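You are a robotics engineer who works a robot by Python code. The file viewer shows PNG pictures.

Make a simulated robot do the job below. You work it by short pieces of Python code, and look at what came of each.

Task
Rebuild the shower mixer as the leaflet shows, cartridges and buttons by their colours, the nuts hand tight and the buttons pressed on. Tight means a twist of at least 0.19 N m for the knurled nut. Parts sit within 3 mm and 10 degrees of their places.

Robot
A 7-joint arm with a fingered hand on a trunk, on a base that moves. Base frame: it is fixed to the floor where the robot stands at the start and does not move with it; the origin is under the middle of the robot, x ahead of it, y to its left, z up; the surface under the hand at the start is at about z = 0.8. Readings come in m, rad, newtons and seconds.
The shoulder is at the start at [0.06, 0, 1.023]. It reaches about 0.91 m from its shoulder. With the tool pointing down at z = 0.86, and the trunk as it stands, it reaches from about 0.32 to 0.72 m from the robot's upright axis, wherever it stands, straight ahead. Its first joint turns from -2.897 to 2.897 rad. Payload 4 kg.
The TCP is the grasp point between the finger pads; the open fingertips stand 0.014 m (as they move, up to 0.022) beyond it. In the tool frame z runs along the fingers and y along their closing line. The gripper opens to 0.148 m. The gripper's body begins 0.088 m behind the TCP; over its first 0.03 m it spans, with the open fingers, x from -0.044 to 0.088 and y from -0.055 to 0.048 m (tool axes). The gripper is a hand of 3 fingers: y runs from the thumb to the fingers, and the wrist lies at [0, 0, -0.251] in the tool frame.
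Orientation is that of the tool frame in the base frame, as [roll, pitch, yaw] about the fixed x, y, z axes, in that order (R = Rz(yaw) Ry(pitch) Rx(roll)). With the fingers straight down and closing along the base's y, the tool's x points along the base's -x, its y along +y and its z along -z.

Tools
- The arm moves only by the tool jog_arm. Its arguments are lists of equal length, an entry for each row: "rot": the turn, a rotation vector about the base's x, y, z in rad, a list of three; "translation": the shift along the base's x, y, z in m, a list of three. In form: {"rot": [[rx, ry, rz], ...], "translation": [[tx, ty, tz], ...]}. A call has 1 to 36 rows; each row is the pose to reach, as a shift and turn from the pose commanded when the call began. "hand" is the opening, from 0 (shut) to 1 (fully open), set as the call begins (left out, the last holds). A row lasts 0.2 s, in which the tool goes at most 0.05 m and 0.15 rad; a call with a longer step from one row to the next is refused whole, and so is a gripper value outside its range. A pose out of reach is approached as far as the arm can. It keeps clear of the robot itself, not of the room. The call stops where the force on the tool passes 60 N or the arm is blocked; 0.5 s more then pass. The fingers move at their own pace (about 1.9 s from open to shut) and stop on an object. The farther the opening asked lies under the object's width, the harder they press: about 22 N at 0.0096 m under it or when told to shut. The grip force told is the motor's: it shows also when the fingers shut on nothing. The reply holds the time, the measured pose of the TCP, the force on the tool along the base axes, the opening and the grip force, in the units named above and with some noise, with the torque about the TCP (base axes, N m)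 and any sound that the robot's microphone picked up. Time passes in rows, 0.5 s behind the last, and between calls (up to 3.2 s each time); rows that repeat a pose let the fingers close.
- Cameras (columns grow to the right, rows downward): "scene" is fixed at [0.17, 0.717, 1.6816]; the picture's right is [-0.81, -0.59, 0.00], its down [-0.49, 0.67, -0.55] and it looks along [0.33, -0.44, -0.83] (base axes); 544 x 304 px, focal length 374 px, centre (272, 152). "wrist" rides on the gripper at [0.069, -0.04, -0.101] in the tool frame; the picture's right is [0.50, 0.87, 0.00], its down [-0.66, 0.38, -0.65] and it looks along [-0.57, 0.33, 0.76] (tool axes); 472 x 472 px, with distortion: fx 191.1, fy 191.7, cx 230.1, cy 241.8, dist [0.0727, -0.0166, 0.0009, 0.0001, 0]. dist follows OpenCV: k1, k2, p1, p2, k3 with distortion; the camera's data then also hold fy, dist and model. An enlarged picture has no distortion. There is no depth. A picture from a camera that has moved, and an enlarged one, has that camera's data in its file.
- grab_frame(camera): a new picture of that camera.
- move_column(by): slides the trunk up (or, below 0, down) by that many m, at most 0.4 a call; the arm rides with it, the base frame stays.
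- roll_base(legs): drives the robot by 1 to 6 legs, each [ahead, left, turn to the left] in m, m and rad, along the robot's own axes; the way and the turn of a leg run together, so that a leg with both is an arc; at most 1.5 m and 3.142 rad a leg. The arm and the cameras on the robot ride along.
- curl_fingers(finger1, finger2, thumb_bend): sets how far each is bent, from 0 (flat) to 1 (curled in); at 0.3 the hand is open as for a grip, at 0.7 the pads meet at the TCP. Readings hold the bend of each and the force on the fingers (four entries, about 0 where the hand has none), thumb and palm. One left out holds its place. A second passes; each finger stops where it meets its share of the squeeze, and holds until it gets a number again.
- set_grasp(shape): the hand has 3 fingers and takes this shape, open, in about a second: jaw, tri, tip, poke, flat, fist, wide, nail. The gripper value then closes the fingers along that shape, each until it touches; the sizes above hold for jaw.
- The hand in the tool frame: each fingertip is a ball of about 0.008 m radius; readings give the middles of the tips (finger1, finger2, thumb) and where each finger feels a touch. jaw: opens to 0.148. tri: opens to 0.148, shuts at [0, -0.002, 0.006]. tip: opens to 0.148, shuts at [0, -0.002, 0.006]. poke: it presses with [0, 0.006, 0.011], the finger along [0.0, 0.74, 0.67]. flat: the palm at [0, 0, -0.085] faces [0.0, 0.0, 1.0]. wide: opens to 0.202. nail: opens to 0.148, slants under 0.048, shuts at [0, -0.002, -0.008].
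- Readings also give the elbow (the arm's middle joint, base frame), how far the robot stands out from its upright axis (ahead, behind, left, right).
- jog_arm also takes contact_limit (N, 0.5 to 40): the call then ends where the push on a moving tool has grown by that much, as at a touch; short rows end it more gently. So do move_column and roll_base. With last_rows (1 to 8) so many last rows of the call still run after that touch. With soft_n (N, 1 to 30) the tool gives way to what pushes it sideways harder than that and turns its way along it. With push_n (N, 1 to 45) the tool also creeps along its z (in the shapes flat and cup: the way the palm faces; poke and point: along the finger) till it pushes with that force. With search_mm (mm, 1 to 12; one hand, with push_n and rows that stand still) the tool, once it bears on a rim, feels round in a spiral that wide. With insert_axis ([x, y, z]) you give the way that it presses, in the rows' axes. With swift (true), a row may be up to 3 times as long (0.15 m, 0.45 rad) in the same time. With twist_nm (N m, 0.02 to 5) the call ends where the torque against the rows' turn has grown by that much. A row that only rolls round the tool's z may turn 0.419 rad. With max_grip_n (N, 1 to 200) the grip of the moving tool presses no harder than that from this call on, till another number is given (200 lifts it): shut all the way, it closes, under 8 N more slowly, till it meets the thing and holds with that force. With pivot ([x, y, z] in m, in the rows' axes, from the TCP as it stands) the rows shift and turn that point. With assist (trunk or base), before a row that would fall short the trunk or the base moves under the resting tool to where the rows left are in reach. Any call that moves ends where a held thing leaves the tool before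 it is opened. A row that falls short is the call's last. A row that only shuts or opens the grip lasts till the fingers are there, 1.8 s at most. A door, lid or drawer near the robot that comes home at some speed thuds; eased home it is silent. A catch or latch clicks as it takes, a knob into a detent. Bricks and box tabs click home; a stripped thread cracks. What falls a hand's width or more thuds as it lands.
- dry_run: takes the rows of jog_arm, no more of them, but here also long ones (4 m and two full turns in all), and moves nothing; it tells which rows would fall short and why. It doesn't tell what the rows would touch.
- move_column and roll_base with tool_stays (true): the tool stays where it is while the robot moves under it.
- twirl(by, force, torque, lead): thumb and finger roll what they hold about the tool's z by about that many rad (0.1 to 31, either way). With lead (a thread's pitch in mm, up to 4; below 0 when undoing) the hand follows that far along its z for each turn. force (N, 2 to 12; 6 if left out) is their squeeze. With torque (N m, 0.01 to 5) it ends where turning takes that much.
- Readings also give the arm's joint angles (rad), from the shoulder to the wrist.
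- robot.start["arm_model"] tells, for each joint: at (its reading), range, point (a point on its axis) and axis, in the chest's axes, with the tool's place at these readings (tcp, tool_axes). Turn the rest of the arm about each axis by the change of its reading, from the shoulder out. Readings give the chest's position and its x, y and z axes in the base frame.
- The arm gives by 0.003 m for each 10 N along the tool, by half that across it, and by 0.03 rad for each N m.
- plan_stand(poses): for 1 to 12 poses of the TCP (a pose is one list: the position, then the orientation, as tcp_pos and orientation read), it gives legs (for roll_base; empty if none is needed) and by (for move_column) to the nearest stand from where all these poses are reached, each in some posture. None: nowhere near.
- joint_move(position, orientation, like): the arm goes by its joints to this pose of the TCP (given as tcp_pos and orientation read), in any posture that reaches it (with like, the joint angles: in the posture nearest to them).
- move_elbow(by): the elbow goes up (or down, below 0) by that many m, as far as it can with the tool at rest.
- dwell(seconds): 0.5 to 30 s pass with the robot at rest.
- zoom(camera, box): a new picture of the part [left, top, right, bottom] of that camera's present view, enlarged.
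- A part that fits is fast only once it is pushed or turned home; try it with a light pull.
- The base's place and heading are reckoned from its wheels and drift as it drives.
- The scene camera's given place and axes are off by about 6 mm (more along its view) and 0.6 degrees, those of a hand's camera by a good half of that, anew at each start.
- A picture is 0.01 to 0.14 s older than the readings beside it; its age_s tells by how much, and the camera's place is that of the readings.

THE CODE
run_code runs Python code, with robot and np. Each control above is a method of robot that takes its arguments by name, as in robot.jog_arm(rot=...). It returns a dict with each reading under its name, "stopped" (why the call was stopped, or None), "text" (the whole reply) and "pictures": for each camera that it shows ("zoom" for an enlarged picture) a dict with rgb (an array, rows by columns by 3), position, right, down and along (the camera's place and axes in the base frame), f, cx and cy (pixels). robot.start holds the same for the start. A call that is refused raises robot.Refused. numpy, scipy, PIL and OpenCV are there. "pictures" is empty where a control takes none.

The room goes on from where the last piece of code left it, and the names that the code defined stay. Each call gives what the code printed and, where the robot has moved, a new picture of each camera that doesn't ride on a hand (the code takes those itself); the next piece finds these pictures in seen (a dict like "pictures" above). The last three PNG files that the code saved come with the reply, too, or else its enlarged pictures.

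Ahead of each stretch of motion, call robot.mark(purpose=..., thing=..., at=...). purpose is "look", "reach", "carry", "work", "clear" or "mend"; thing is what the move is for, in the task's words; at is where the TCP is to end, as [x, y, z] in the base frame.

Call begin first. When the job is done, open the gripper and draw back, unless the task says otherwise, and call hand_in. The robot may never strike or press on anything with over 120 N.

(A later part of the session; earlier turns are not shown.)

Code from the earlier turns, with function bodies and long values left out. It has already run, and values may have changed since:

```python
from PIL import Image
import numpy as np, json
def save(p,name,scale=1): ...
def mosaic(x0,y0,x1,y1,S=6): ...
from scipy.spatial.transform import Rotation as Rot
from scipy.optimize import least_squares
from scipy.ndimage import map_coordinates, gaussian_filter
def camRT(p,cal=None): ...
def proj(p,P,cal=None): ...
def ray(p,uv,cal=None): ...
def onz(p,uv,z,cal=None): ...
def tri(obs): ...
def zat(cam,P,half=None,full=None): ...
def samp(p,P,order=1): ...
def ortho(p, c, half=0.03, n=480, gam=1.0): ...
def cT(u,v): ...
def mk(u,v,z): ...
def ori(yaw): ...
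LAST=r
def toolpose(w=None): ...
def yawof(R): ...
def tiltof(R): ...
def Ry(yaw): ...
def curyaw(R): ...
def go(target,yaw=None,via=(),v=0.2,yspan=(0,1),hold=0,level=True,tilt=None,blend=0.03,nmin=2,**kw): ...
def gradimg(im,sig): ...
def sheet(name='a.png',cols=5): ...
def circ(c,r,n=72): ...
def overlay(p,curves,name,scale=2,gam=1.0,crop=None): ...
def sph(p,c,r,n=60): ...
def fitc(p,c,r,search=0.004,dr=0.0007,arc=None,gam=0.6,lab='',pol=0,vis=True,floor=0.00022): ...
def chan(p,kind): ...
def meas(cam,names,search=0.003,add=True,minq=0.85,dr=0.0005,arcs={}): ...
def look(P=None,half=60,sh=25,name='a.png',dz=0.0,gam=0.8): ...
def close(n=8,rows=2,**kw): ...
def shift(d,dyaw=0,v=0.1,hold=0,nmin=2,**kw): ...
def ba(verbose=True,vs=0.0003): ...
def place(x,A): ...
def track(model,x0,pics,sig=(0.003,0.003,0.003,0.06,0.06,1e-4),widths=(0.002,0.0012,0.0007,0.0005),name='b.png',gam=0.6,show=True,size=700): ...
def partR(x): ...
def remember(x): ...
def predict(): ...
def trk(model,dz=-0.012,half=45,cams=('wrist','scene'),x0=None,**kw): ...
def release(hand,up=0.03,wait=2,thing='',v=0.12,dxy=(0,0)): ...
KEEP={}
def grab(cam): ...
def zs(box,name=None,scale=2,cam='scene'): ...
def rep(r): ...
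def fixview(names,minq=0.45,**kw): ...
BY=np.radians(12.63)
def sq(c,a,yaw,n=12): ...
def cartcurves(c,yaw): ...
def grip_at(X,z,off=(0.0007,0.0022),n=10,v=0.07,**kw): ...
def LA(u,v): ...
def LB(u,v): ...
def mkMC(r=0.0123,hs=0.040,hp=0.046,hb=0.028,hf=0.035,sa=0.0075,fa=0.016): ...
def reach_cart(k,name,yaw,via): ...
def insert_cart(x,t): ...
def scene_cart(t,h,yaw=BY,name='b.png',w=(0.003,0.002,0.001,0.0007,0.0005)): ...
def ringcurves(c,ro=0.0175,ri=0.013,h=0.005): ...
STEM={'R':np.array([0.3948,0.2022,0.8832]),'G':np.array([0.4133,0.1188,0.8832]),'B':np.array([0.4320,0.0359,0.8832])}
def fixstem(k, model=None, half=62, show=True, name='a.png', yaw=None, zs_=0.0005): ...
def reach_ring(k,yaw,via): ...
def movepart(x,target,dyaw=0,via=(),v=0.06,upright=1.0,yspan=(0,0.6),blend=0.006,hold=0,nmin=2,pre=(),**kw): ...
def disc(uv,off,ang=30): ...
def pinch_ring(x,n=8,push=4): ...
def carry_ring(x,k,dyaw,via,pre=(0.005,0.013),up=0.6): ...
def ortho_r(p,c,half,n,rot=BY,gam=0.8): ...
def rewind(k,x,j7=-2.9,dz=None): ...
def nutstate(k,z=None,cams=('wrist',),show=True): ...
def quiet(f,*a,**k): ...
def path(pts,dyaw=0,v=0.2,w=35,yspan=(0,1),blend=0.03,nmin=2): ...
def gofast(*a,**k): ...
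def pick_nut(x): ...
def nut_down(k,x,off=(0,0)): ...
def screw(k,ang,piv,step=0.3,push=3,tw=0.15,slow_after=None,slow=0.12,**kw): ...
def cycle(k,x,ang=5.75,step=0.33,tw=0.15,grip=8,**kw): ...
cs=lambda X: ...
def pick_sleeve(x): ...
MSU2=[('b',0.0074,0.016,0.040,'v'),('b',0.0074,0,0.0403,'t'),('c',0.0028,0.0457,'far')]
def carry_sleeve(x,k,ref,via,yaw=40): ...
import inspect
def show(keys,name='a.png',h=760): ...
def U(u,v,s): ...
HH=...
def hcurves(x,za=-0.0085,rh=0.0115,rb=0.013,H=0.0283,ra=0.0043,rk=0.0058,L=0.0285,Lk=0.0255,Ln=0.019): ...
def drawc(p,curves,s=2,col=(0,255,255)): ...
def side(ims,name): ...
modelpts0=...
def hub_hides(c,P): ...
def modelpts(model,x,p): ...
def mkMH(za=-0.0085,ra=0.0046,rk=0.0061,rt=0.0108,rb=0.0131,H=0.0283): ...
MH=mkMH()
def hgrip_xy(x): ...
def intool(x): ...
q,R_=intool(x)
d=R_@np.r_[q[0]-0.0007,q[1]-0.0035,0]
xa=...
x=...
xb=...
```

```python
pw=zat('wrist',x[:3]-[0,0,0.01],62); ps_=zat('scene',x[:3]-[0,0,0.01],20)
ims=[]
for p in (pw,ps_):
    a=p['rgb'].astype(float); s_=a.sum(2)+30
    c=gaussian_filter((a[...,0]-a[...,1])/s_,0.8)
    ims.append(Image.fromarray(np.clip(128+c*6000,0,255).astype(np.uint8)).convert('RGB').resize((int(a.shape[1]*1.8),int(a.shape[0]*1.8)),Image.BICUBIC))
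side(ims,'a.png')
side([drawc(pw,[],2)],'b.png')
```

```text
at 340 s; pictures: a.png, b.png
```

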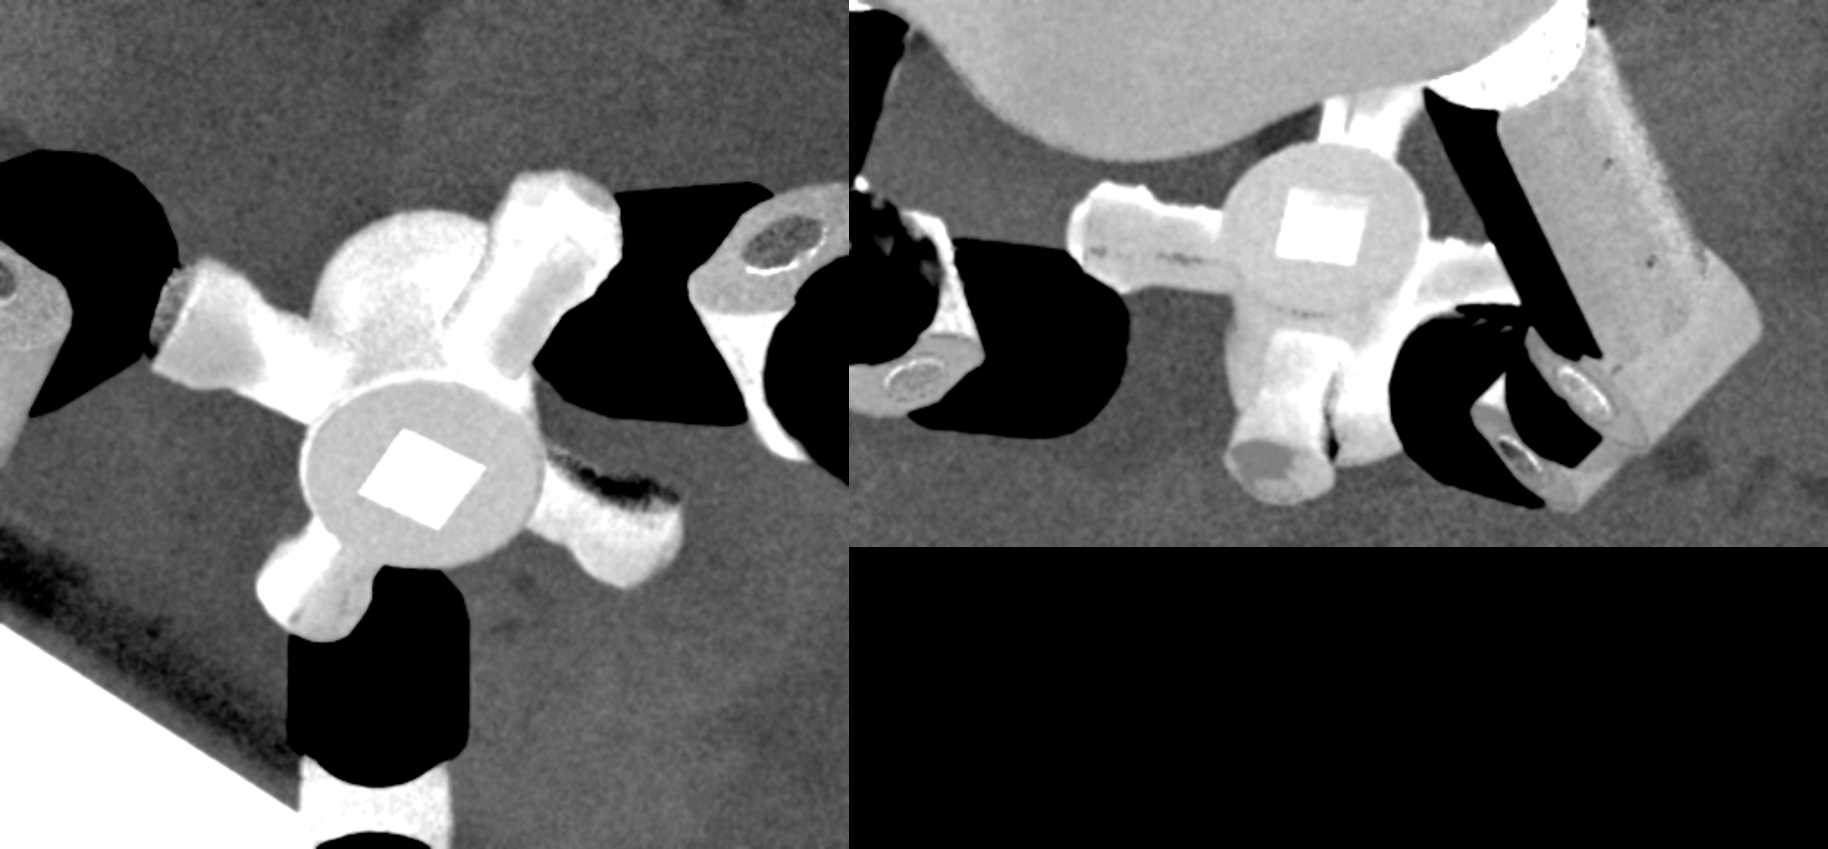

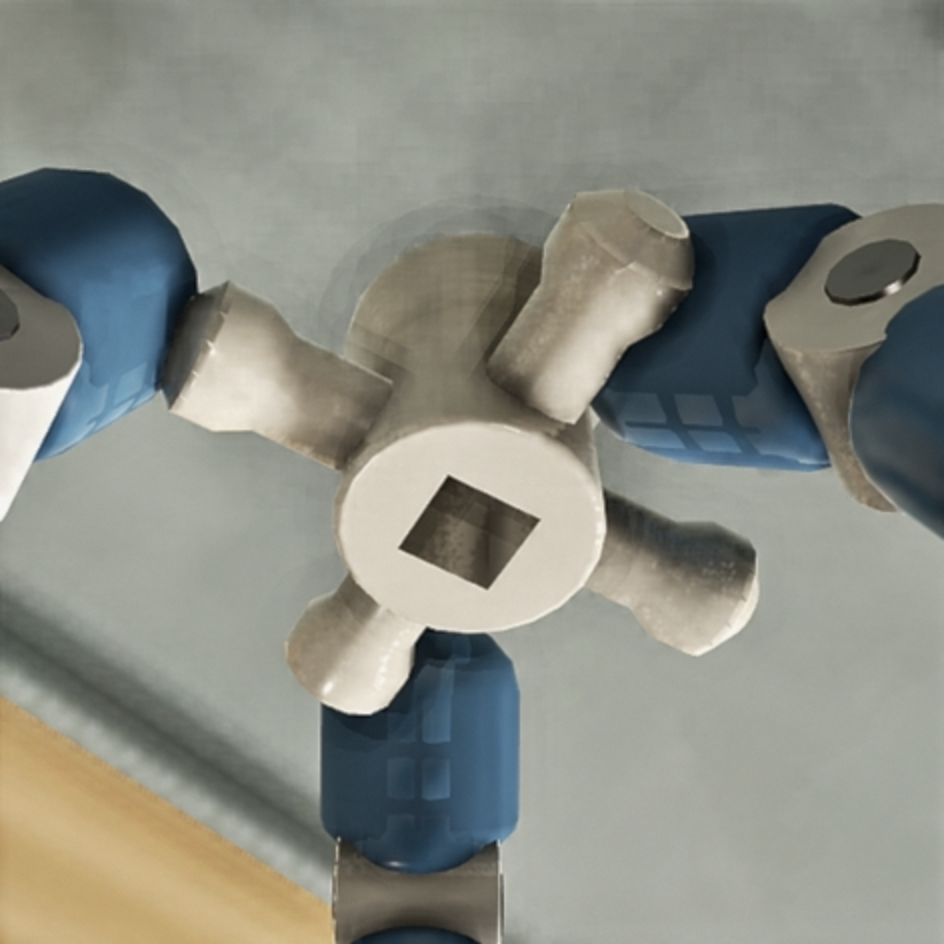

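```python
def chroma(p):
    a=p['rgb'].astype(float); s_=a.sum(2)+30
    c=gaussian_filter((a[...,0]-a[...,1])/s_,0.6)
    g_=np.clip(128+np.clip(c,-0.012,0.012)*9000,0,255).astype(np.uint8)
    q=dict(p); q['rgb']=np.dstack([g_]*3); return q
def in_handle(Q):
    r_=np.hypot(Q[:,0],Q[:,1]); z=Q[:,2]
    prof=np.interp(z,[-0.0283,-0.024,-0.018,-0.012,0],[0.0128,0.012,0.0100,0.0105,0.011])
    ins=(r_<prof-0.0002)&(z<-0.0002)&(z>-0.028)
    for ax in (0,1):
        l=np.abs(Q[:,ax]); rr=np.hypot(Q[:,1-ax],z+0.0085)
        ins|=(l<0.029)&(rr<np.interp(l,[0,0.019,0.022,0.026,0.029],[0.0046,0.0046,0.0061,0.0061,0.003])-0.0003)
    return ins
def hvis(c,P,marg=0.0007):
    d=(c-P)/np.linalg.norm(c-P); t=np.linspace(0.003,0.07,90)
    return not in_handle(P+np.outer(t,d)).any()
def modelpts(model,x,p):
    out=[]; R=partR(x); R=R.as_matrix() if hasattr(R,'as_matrix') else R
    c=R.T@(np.array(p['position'])-x[:3])
    for m in model:
        if m[0]=='a':
            _,a,l0,l1,r_,za=m; e=np.array([np.cos(a),np.sin(a),0]); o=np.array([0,0,za])
            d=c-o; d=d-e*(d@e); D=np.linalg.norm(d); d/=D; n=np.cross(e,d); ca=r_/D; sa=np.sqrt(1-ca*ca)
            for s in (1,-1):
                w=o+r_*(ca*d+s*sa*n); p0=w+l0*e; p1=w+l1*e
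                bg=lambda P: not in_handle(P+np.outer(np.linspace(0.003,0.05,60),(P-c)/np.linalg.norm(P-c))).any()
                if hvis(c,p0) and hvis(c,p1) and bg(p0) and bg(p1): out.append(('l',tuple(p0),tuple(p1)))
        elif m[0]=='foot':
            _,r_,z=m; a0=np.arctan2(c[1],c[0]); A=a0+np.radians(np.arange(-84,85,14))
            Ps=[np.array([r_*np.cos(a),r_*np.sin(a),z]) for a in A]
            V=[hvis(c,P*[1.04,1.04,1]) for P in Ps]
            for i in range(len(Ps)-1):
                if V[i] and V[i+1]: out.append(('l',tuple(Ps[i]*[1.005,1.005,1]),tuple(Ps[i+1]*[1.005,1.005,1])))
        else: out.append(m)
    return modelpts0(out,x,p)
def mkMH(za=-0.0085,ra=0.0046,rk=0.0061,rb=0.0131,H=0.0283):
    h=0.00434; cs=[(h,h,0),(-h,h,0),(-h,-h,0),(h,-h,0)]
    M=[('l',cs[i],cs[(i+1)%4]) for i in range(4)]+[('c',0.0112,-0.0005,'far'),('foot',rb,-H)]
    for k in range(4): M+=[('a',k*np.pi/2,0.013,0.018,ra,za),('a',k*np.pi/2,0.0228,0.0255,rk,za)]
    return M
MH=mkMH()
W4=(0.0025,0.0015,0.001,0.0007,0.0005)
x0=HH['hC'].copy()
xx=track(MH,x0,[chroma(KEEP['hC']),chroma(KEEP['hC_s'])],sig=(0.002,0.002,0.002,0.05,0.05,0.1),widths=W4,name='c.png',gam=1)
xa=track(MH,x,[chroma(pw)],sig=(0.002,0.002,0.002,0.08,0.08,0.1),widths=W4,name='a.png',gam=1)
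xb=track(MH,xb,[chroma(ps_)],sig=(0.002,0.002,0.001,0.08,0.08,0.1),widths=W4,name='b.png',gam=1)
```

```text
pose [564.66 372.17 833.21] rot [ 1.5   0.91 26.65] sd [0.05 0.07 0.05] [0.41 0.24 0.12] inl 142 / 215
pose [559.14 366.32 857.24] rot [-0.27  0.9  28.58] sd [0.19 0.24 0.32] [0.32 0.41 0.21] inl 105 / 133
pose [560.45 367.81 855.31] rot [ 1.33  0.13 28.62] sd [0.46 0.43 0.94] [0.54 0.53 0.2 ] inl 59 / 66
at 340 s; pictures: c.png, a.png, b.png
```

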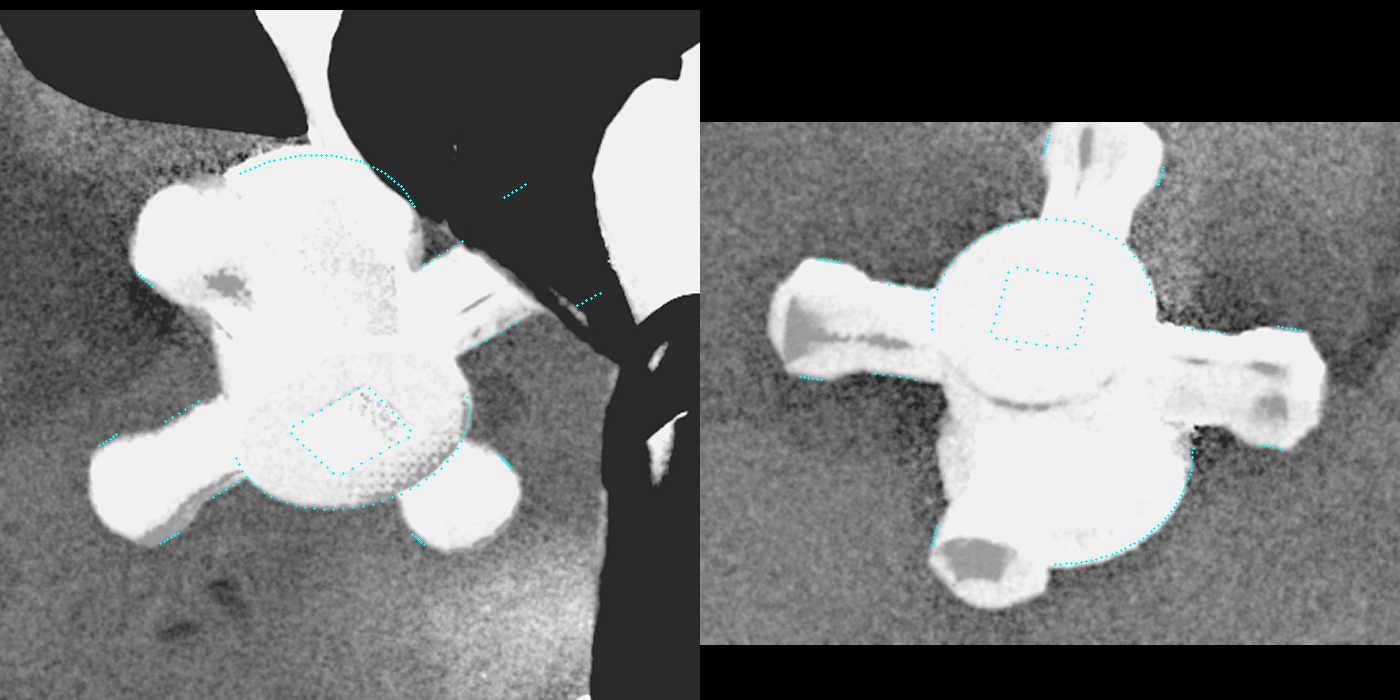

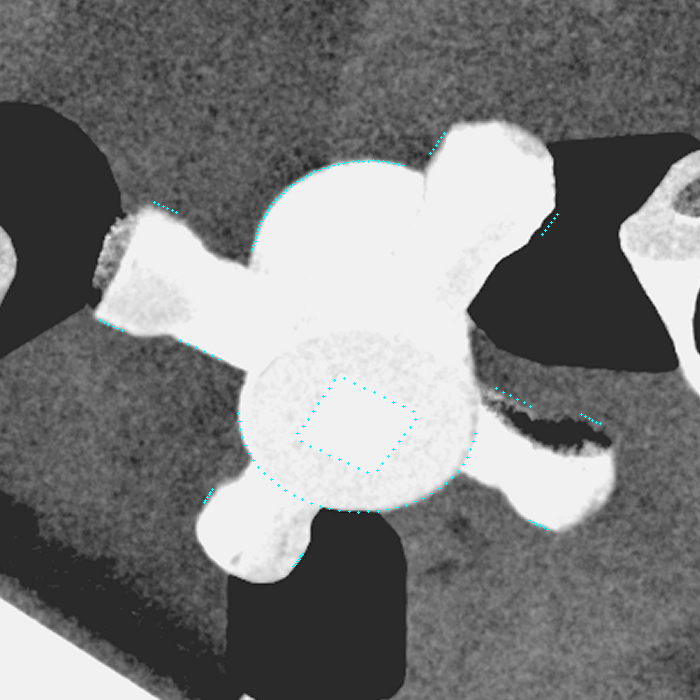

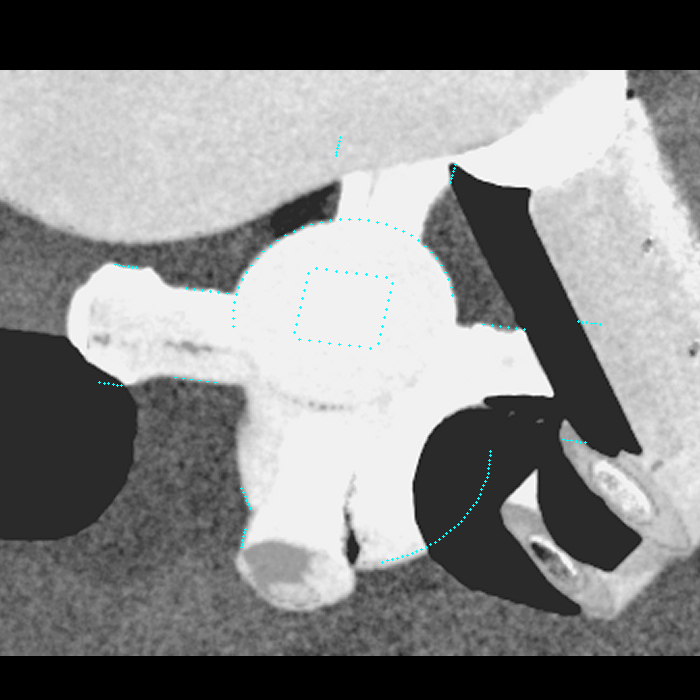

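```python
x=np.r_[0.5594,0.3669,0.8563,0,np.radians(0.3),np.radians(28.5)]
remember(x)
print(intool(x)[0]*1000, BY)
tg=np.r_[STEM['R'][:2],0.9835]
movepart(x,tg,dyaw=12.63-28.5,via=[x[:3]+[-0.01,-0.01,0.04],np.array([0.45,0.26,0.9835])],v=0.16,upright=1.0,yspan=(0.1,0.9),blend=0.03,hold=1)
print(LAST['fingertips'])
fixstem('R',model=MSU2,name='c.png')
x=predict(); print(x)
pw=zat('wrist',x[:3]-[0,0,0.02],75); ps_=zat('scene',x[:3]-[0,0,0.025],24)
side([drawc(pw,[],2),drawc(ps_,[],3).crop((350,0,1300,912))],'a.png')
```

```text
[ 3.27765468  3.8392327  -5.1766603 ] 0.22043508452688385
t 342.3 P [400.9 199.5 978.9] yaw 10.67 tilt [ 1.26 -3.48] F [-1.0, 0.7, -0.2] T [-0.04, 0.01, -0.02] gap 0.0291 ff 4.3 [6.2, 0.4, 0.1, 0.0, 5.2, 0.1] j7 -1.054  
    touch: [[0.0176, 0.0091, 0.0024], [-0.0059, 0.007, 0.0051], [0.0016, -0.0182, -0.0012]]
    joints allow a turn about the tool's z of: [4.014, -1.92]
[[0.0201, 0.0117, 0.005], [-0.0134, 0.0079, 0.0029], [0.0, -0.0193, 0.0037]]
pose [395.7  202.18 883.27] rot [-0.04 -0.02 12.49] sd [0.22 0.18 0.47] [0.15 0.16 0.91] inl 71 / 76
VOFF [-0.9   0.02 -0.07]
[ 0.39599278  0.20294288  0.98369767 -0.00155569  0.00137388  0.22334376]
at 342 s; pictures: scene, c.png, a.png
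```

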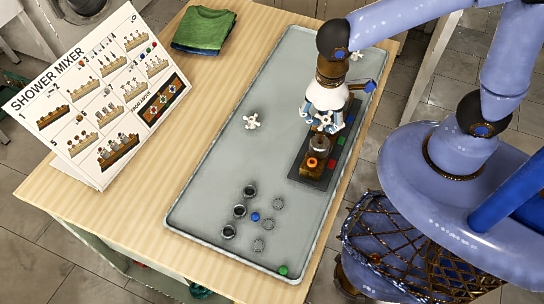

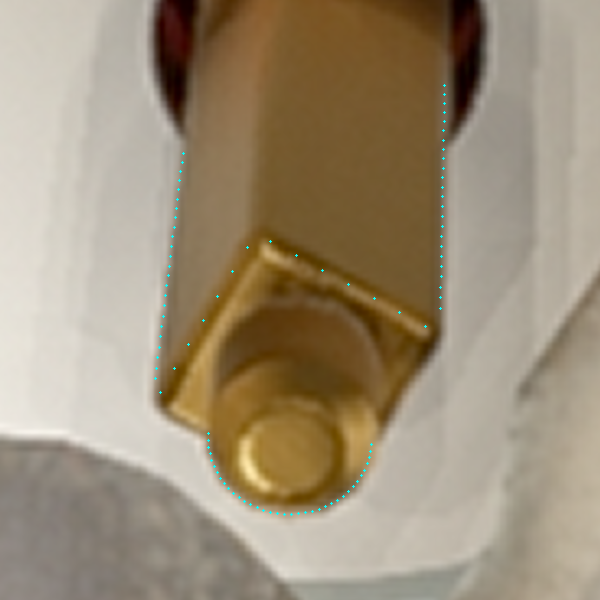

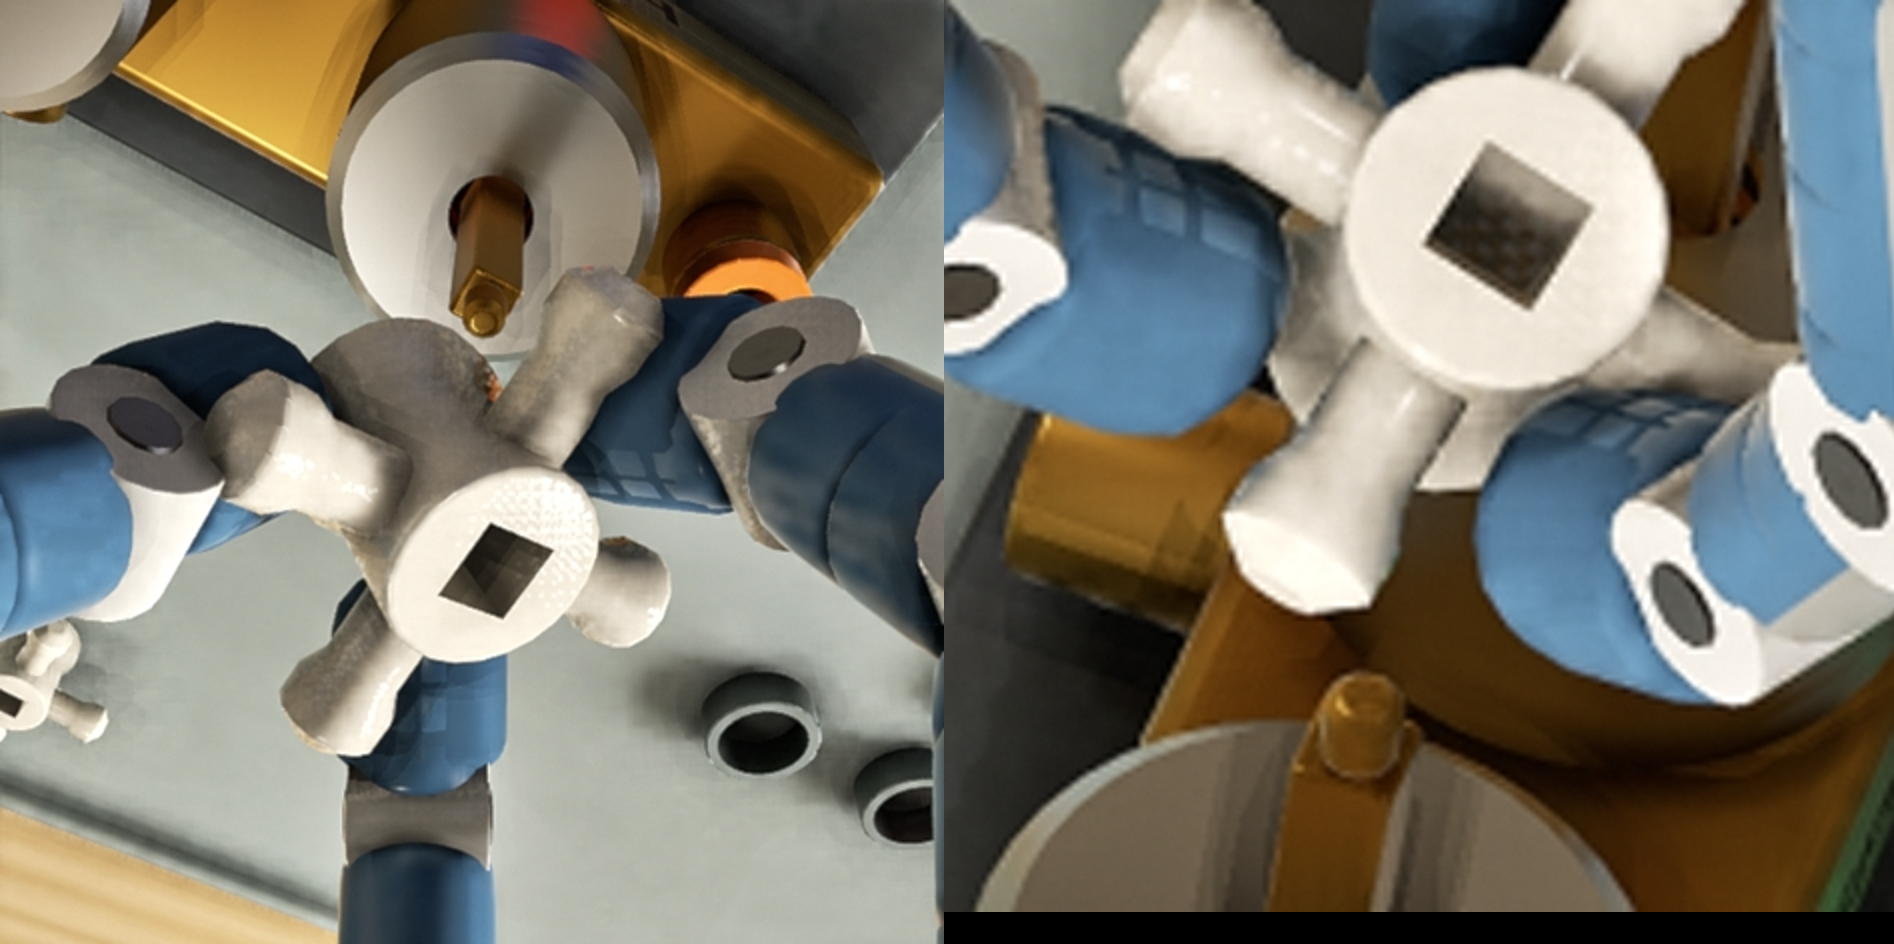

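```python
r=robot.grab_frame(camera='wrist'); print(r['text'])
pw=zat('wrist',x[:3]-[0,0,0.02],75); ps_=zat('scene',x[:3]-[0,0,0.015],26)
side([drawc(pw,[],2),drawc(ps_,[],3).crop((350,0,1300,912))],'a.png')
```

```text
taken
at 342 s; pictures: a.png
```

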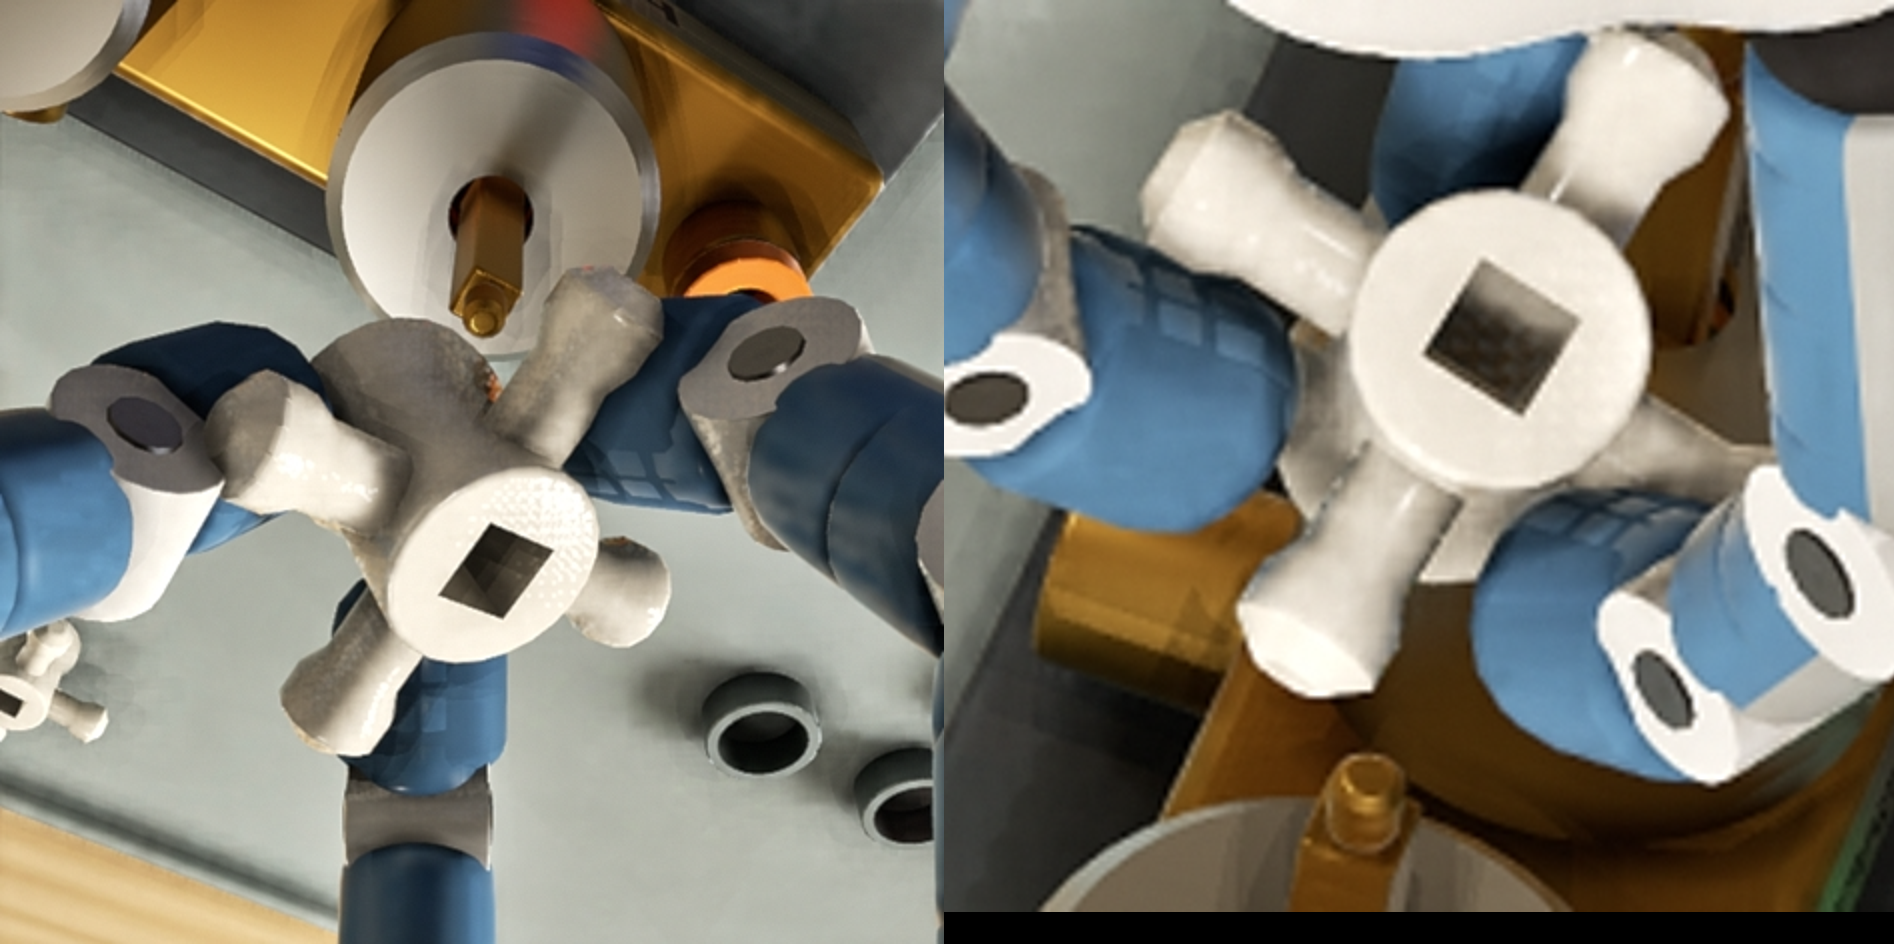

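```python
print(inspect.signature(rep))
r=robot.dwell(seconds=1.0); rep(r)
print(r['fingertips'], r['bend'])
pw=zat('wrist',x[:3]-[0,0,0.02],75); ps_=zat('scene',x[:3]-[0,0,0.015],26)
side([drawc(pw,[],2),drawc(ps_,[],3).crop((350,0,1300,912))],'a.png')
```

```text
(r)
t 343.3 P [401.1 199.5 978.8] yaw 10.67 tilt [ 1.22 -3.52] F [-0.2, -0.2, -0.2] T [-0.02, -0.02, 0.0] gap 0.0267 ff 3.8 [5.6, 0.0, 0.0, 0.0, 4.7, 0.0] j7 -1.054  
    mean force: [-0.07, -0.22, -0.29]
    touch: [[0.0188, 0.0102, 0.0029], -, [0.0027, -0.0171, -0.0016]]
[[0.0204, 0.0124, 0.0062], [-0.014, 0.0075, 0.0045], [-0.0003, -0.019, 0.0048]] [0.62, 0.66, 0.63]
at 343 s; pictures: scene, a.png
```

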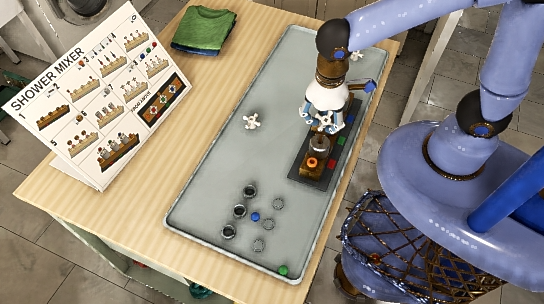

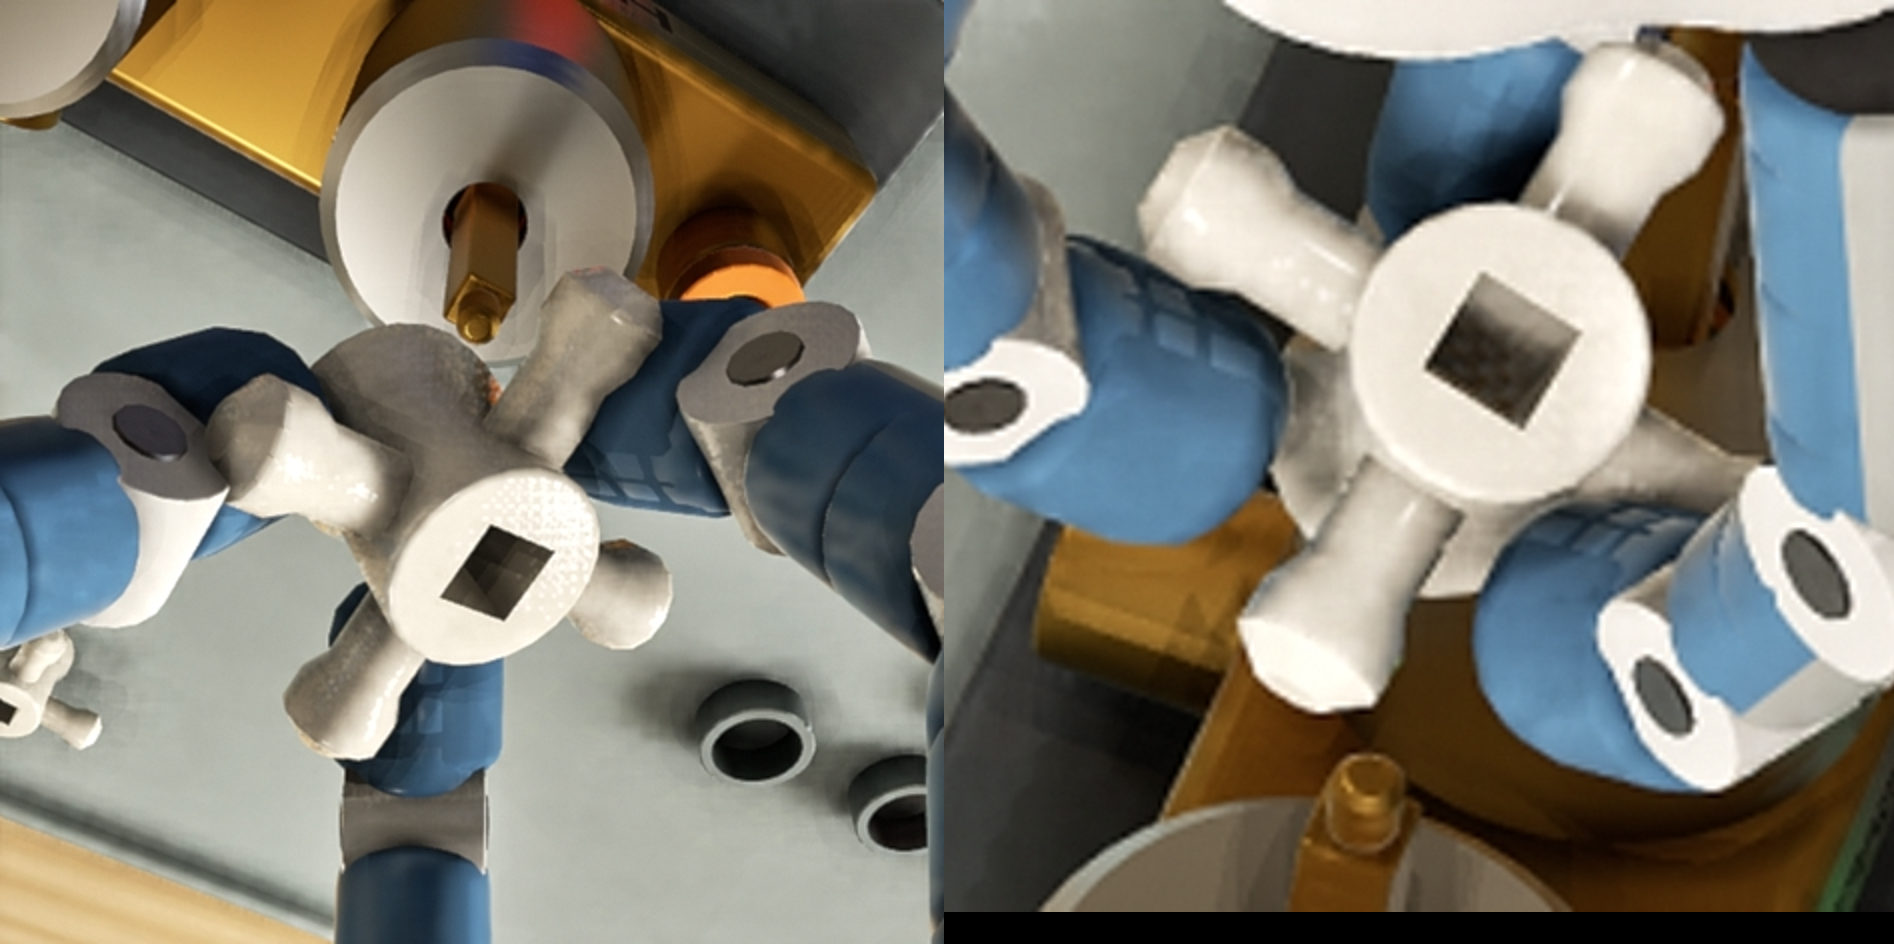

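```python
wq=[U(*q,2) for q in [(493,524),(555,553),(505,621),(442,594)]]
sq_=[U(*q,3) for q in [(888,271),(988,333),(929,429),(831,367)]]
h=0.00434; cs=np.array([(h,h,0),(-h,h,0),(-h,-h,0),(h,-h,0)])
def PR(x):
    R=partR(x); return R.as_matrix() if hasattr(R,'as_matrix') else R
best=[]
for dw in (1,-1):
  for ow in range(4):
    for ds in (1,-1):
      for os_ in range(4):
        def res(y):
            X=cs@PR(y).T+y[:3]
            return np.r_[np.concatenate([proj(pw,X[i])[:2]-wq[(ow+dw*i)%4] for i in range(4)]),np.concatenate([proj(ps_,X[i])[:2]-sq_[(os_+ds*i)%4] for i in range(4)])]
        s=least_squares(res,np.r_[0.394,0.204,0.986,0,0,0.22],x_scale=[1e-3]*3+[0.05]*3,max_nfev=30)
        best.append((s.cost,abs(s.x[5]-0.22),s.x))
best.sort(key=lambda b:(round(b[0],0),b[1]))
for b in best[:5]: print(round(b[0],1),b[2][:3]*1000,np.degrees(b[2][3:]))
xt=best[0][2]
print(PR(xt)[:,2], PR(np.r_[0,0,0,0.3,0.2,0.5]), Rot.from_rotvec([0.3,0.2,0]).as_matrix()@Rot.from_euler('z',0.5).as_matrix())
xt=track(MH,xt,[pw,ps_],sig=(0.001,0.001,0.001,0.06,0.06,0.05),widths=(0.0015,0.001,0.0007,0.0005),name='a.png')
```

```text
8.2 [390.87620271 203.3576484  987.89063511] [-19.35133696 -16.79219019   4.46524586]
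8.2 [390.87620272 203.35764841 987.8906351 ] [116.599503   101.17971563 -12.56534824]
8.2 [390.87620274 203.35764839 987.89063512] [116.59959665 101.1796229   77.43455628]
8.2 [390.8762027  203.3576484  987.89063512] [-19.35133888 -16.79219181  94.46524553]
8.2 [390.8762027  203.3576484  987.89063511] [-19.35133621 -16.79219288 -85.53475367]
[-0.28340853  0.32660028  0.9016717 ] [[ 0.87444786 -0.44389696  0.19569475]
 [ 0.48412759  0.82428969 -0.29354212]
 [-0.03100671  0.3514285   0.93570112]] [[ 0.87444786 -0.44389696  0.19569475]
 [ 0.48412759  0.82428969 -0.29354212]
 [-0.03100671  0.3514285   0.93570112]]
pose [390.53 203.39 987.69] rot [-19.11 -17.5    5.35] sd [0.04 0.04 0.06] [0.21 0.17 0.11] inl 196 / 264
at 343 s; pictures: a.png
```

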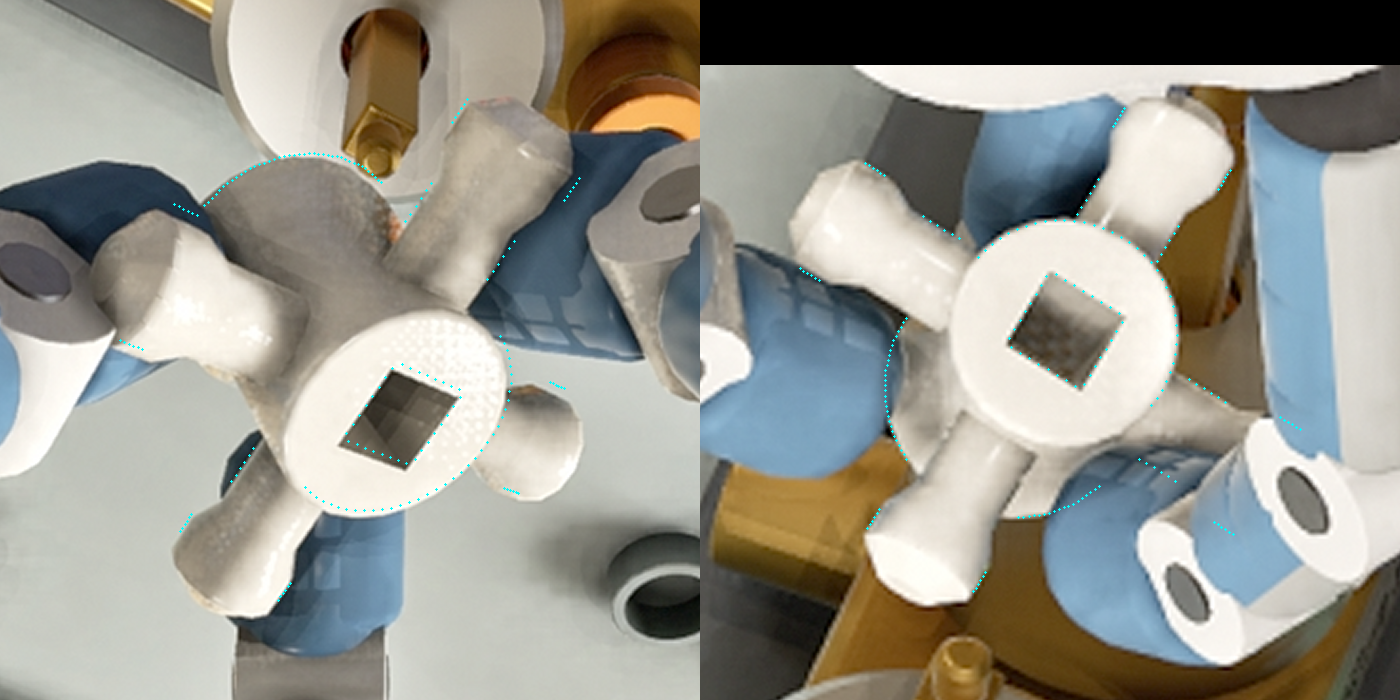

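```python
def TP():
    P,R=toolpose()[:2]; return np.array(P),(R.as_matrix() if hasattr(R,'as_matrix') else np.array(R))
def rows_for(p0,pts,Rd,v=0.1,w=0.6,rspan=(0,1),hold=0,nmin=2,blend=0.02):
    """rows that take the point p0 (riding with the tool) along pts while the tool turns by Rd"""
    P,_=TP(); W=np.array([p0]+list(pts),float)
    seg=np.linalg.norm(np.diff(W,axis=0),axis=1); S=np.r_[0,np.cumsum(seg)]; Lt=max(S[-1],1e-6)
    ss=np.linspace(0,Lt,400); D=np.c_[[np.interp(ss,S+np.arange(len(S))*1e-9,W[:,i]) for i in range(3)]].T
    if len(W)>2 and blend>0:
        k=int(min(120,blend/Lt*400))
        if k>0:
            E=np.r_[2*D[0]-D[k:0:-1],D,2*D[-1]-D[-2:-k-2:-1]]; ker=np.hanning(2*k+1); ker/=ker.sum()
            D=np.c_[[np.convolve(E[:,i],ker,'valid') for i in range(3)]].T
    rv=Rot.from_matrix(Rd).as_rotvec(); ang=np.linalg.norm(rv)
    n=max(nmin,int(np.ceil(Lt/(v*0.2))),int(np.ceil(ang/(w*0.2)/(rspan[1]-rspan[0]))))
    while True:
        t=np.arange(1,n+1)/n; u=0.5*t+0.5*(3*t*t-2*t**3) if n>3 else t
        f=np.clip((u-rspan[0])/(rspan[1]-rspan[0]),0,1)
        pos=np.c_[[np.interp(u*Lt,ss,D[:,i]) for i in range(3)]].T
        rot=np.outer(f,rv); tr=np.array([pos[i]-p0+(Rot.from_rotvec(rot[i]).as_matrix()-np.eye(3))@(P-p0) for i in range(n)])
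        if np.linalg.norm(np.diff(np.r_[[np.zeros(3)],tr],axis=0),axis=1).max()<0.048 and np.linalg.norm(np.diff(np.r_[[np.zeros(3)],rot],axis=0),axis=1).max()<0.145: break
        n+=1
    rot=np.r_[rot,np.repeat(rot[-1:],hold,0)]; tr=np.r_[tr,np.repeat(tr[-1:],hold,0)]
    return rot.tolist(),tr.tolist()
def mv(p0,pts,Rd=np.eye(3),v=0.1,w=0.6,rspan=(0,1),hold=0,nmin=2,blend=0.02,**kw):
    rot,tr=rows_for(np.array(p0,float),pts,Rd,v,w,rspan,hold,nmin,blend)
    r=robot.jog_arm(rot=rot,translation=tr,**kw); rep(r); return r
def Rz(a): return Rot.from_euler('z',a).as_matrix()
xw=track(MH,xt+[0,0,0.0003,0,0,0],[pw],sig=(0.001,0.001,0.001,0.03,0.03,0.03),widths=(0.0012,0.001,0.0007,0.0005),name='a.png')
Rd=Rz(BY)@PR(xt).T
P,R=TP()
def skel(rho):
    out=[]
    for a,r_ in zip((30,150,270),rho):
        e=np.array([np.cos(np.radians(a)),np.sin(np.radians(a)),0])
        out.append([e*r_+[0,0,0.0075],e*(0.55*r_+0.0276 if r_<0.028 else r_+0.015)+[0,0,-0.008],e*(0.056+0.55*max(r_-0.028,0))+[0,0,-0.041]])
    return np.array(out)
for rho in [(0.024,0.016,0.019),(0.035,)*3,(0.05,)*3]:
    S_=(skel(rho)@R.T+P-xt[:3])@Rd.T
    print(rho); print(np.round(S_*1000).reshape(3,9))
print('tcp rel top',Rd@(P-xt[:3])*1000,'tool up',-(Rd@R)[:,2])
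rot,tr=rows_for(xt[:3],[np.r_[STEM['B'][:2],0.985],np.r_[STEM['B'][:2],0.93]],Rd,v=0.1,rspan=(0,0.7))
print(robot.dry_run(rot=rot,translation=tr)['text'])
```

```text
pose [390.75 203.02 988.74] rot [-19.97 -17.95   5.15] sd [0.15 0.15 0.25] [0.35 0.26 0.23] inl 125 / 146
(0.024, 0.016, 0.019)
[[-17.   6. -11. -28.   5.   9. -32.   0.  45.]
 [ 15.  14. -20.  34.  26.  -6.  57.  33.  24.]
 [ 10. -15. -25.  20. -36. -17.  35. -60.   8.]]
(0.035, 0.035, 0.035)
[[-27.   8.  -7. -36.   7.  12. -35.   1.  46.]
 [ 28.  29. -21.  43.  36.  -7.  59.  36.  23.]
 [ 14. -30. -30.  23. -47. -21.  36. -63.   7.]]
(0.05, 0.05, 0.05)
[[-41.  10.  -2. -50.   9.  18. -43.   2.  49.]
 [ 38.  40. -21.  53.  48.  -7.  65.  42.  23.]
 [ 18. -43. -35.  27. -61. -25.  38. -71.   4.]]
tcp rel top [  7.20839874   0.60783081 -12.37020843] tool up [ 0.30851471 -0.22723507  0.923679  ]
every row is in reach
fingertips at the last pose, as now bent (base frame): [[0.414, 0.042, 0.921], [0.446, 0.049, 0.914], [0.44, 0.02, 0.908]]
at 343 s; pictures: scene, a.png
```

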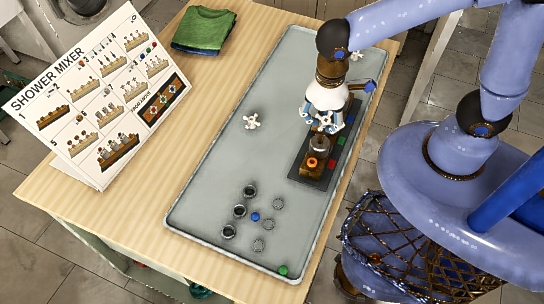

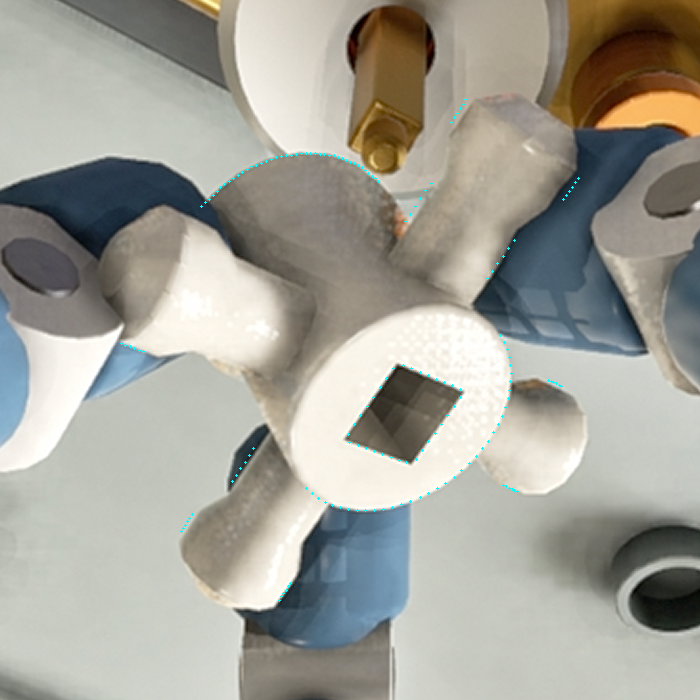

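```python
x=xw.copy(); x[3:6]=np.radians([-19.5,-17.7,5.25])
remember(x)
Rd=Rz(BY)@PR(x).T
robot.mark(purpose='mend',thing='first cross handle, tilted in the fingers: right it and take it to the blue stem',at=[STEM['B'][0]+0.007,STEM['B'][1],0.971])
mv(x[:3],[np.r_[STEM['B'][:2],0.983]],Rd,v=0.1,w=0.35,rspan=(0.1,1),hold=1)
print(LAST['fingertips'])
fixstem('B',model=MSU2,name='c.png')
x=predict(); print(x[:3]*1000,np.degrees(x[3:]))
pw=zat('wrist',x[:3]-[0,0,0.02],80); ps_=zat('scene',x[:3]-[0,0,0.018],24)
xw=track(MH,x,[pw],sig=(0.002,0.002,0.002,0.05,0.05,0.05),widths=(0.002,0.0012,0.001,0.0007,0.0005),name='a.png')
xs=track(MH,xw,[ps_],sig=(0.002,0.002,0.001,0.05,0.05,0.05),widths=(0.002,0.0012,0.001,0.0007,0.0005),name='b.png')
```

```text
t 345.5 P [436.   39.3 971. ] yaw 18.27 tilt [-17.99  13.42] F [0.5, 0.4, -0.8] T [0.01, -0.01, 0.02] gap 0.0268 ff 3.7 [5.5, 0.0, 0.0, 0.0, 4.7, 0.1] j7 -1.997  
    touch: [[0.0205, 0.0091, 0.0046], -, [0.001, -0.0184, -0.0005]]
    joints allow a turn about the tool's z of: [5.236, -1.047]
[[0.0223, 0.0111, 0.0058], [-0.014, 0.0075, 0.0045], [0.0, -0.0176, 0.0053]]
pose [431.96  36.6  883.23] rot [ 0.    0.04 12.68] sd [0.11 0.29 0.46] [0.17 0.15 0.92] inl 48 / 56
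VOFF [ 0.04 -0.7  -0.03]
[429.49142022  37.28630135 984.15950392] [ 0.05349421  0.09954552 12.50984455]
pose [428.78  37.03 984.58] rot [ 0.24 -1.72 13.08] sd [0.07 0.25 0.24] [0.35 0.25 0.2 ] inl 127 / 152
pose [428.54  39.15 984.1 ] rot [-2.23  1.41 14.57] sd [0.33 0.84 0.85] [0.53 0.31 0.25] inl 50 / 78
at 345 s; pictures: scene, c.png, a.png, b.png
```

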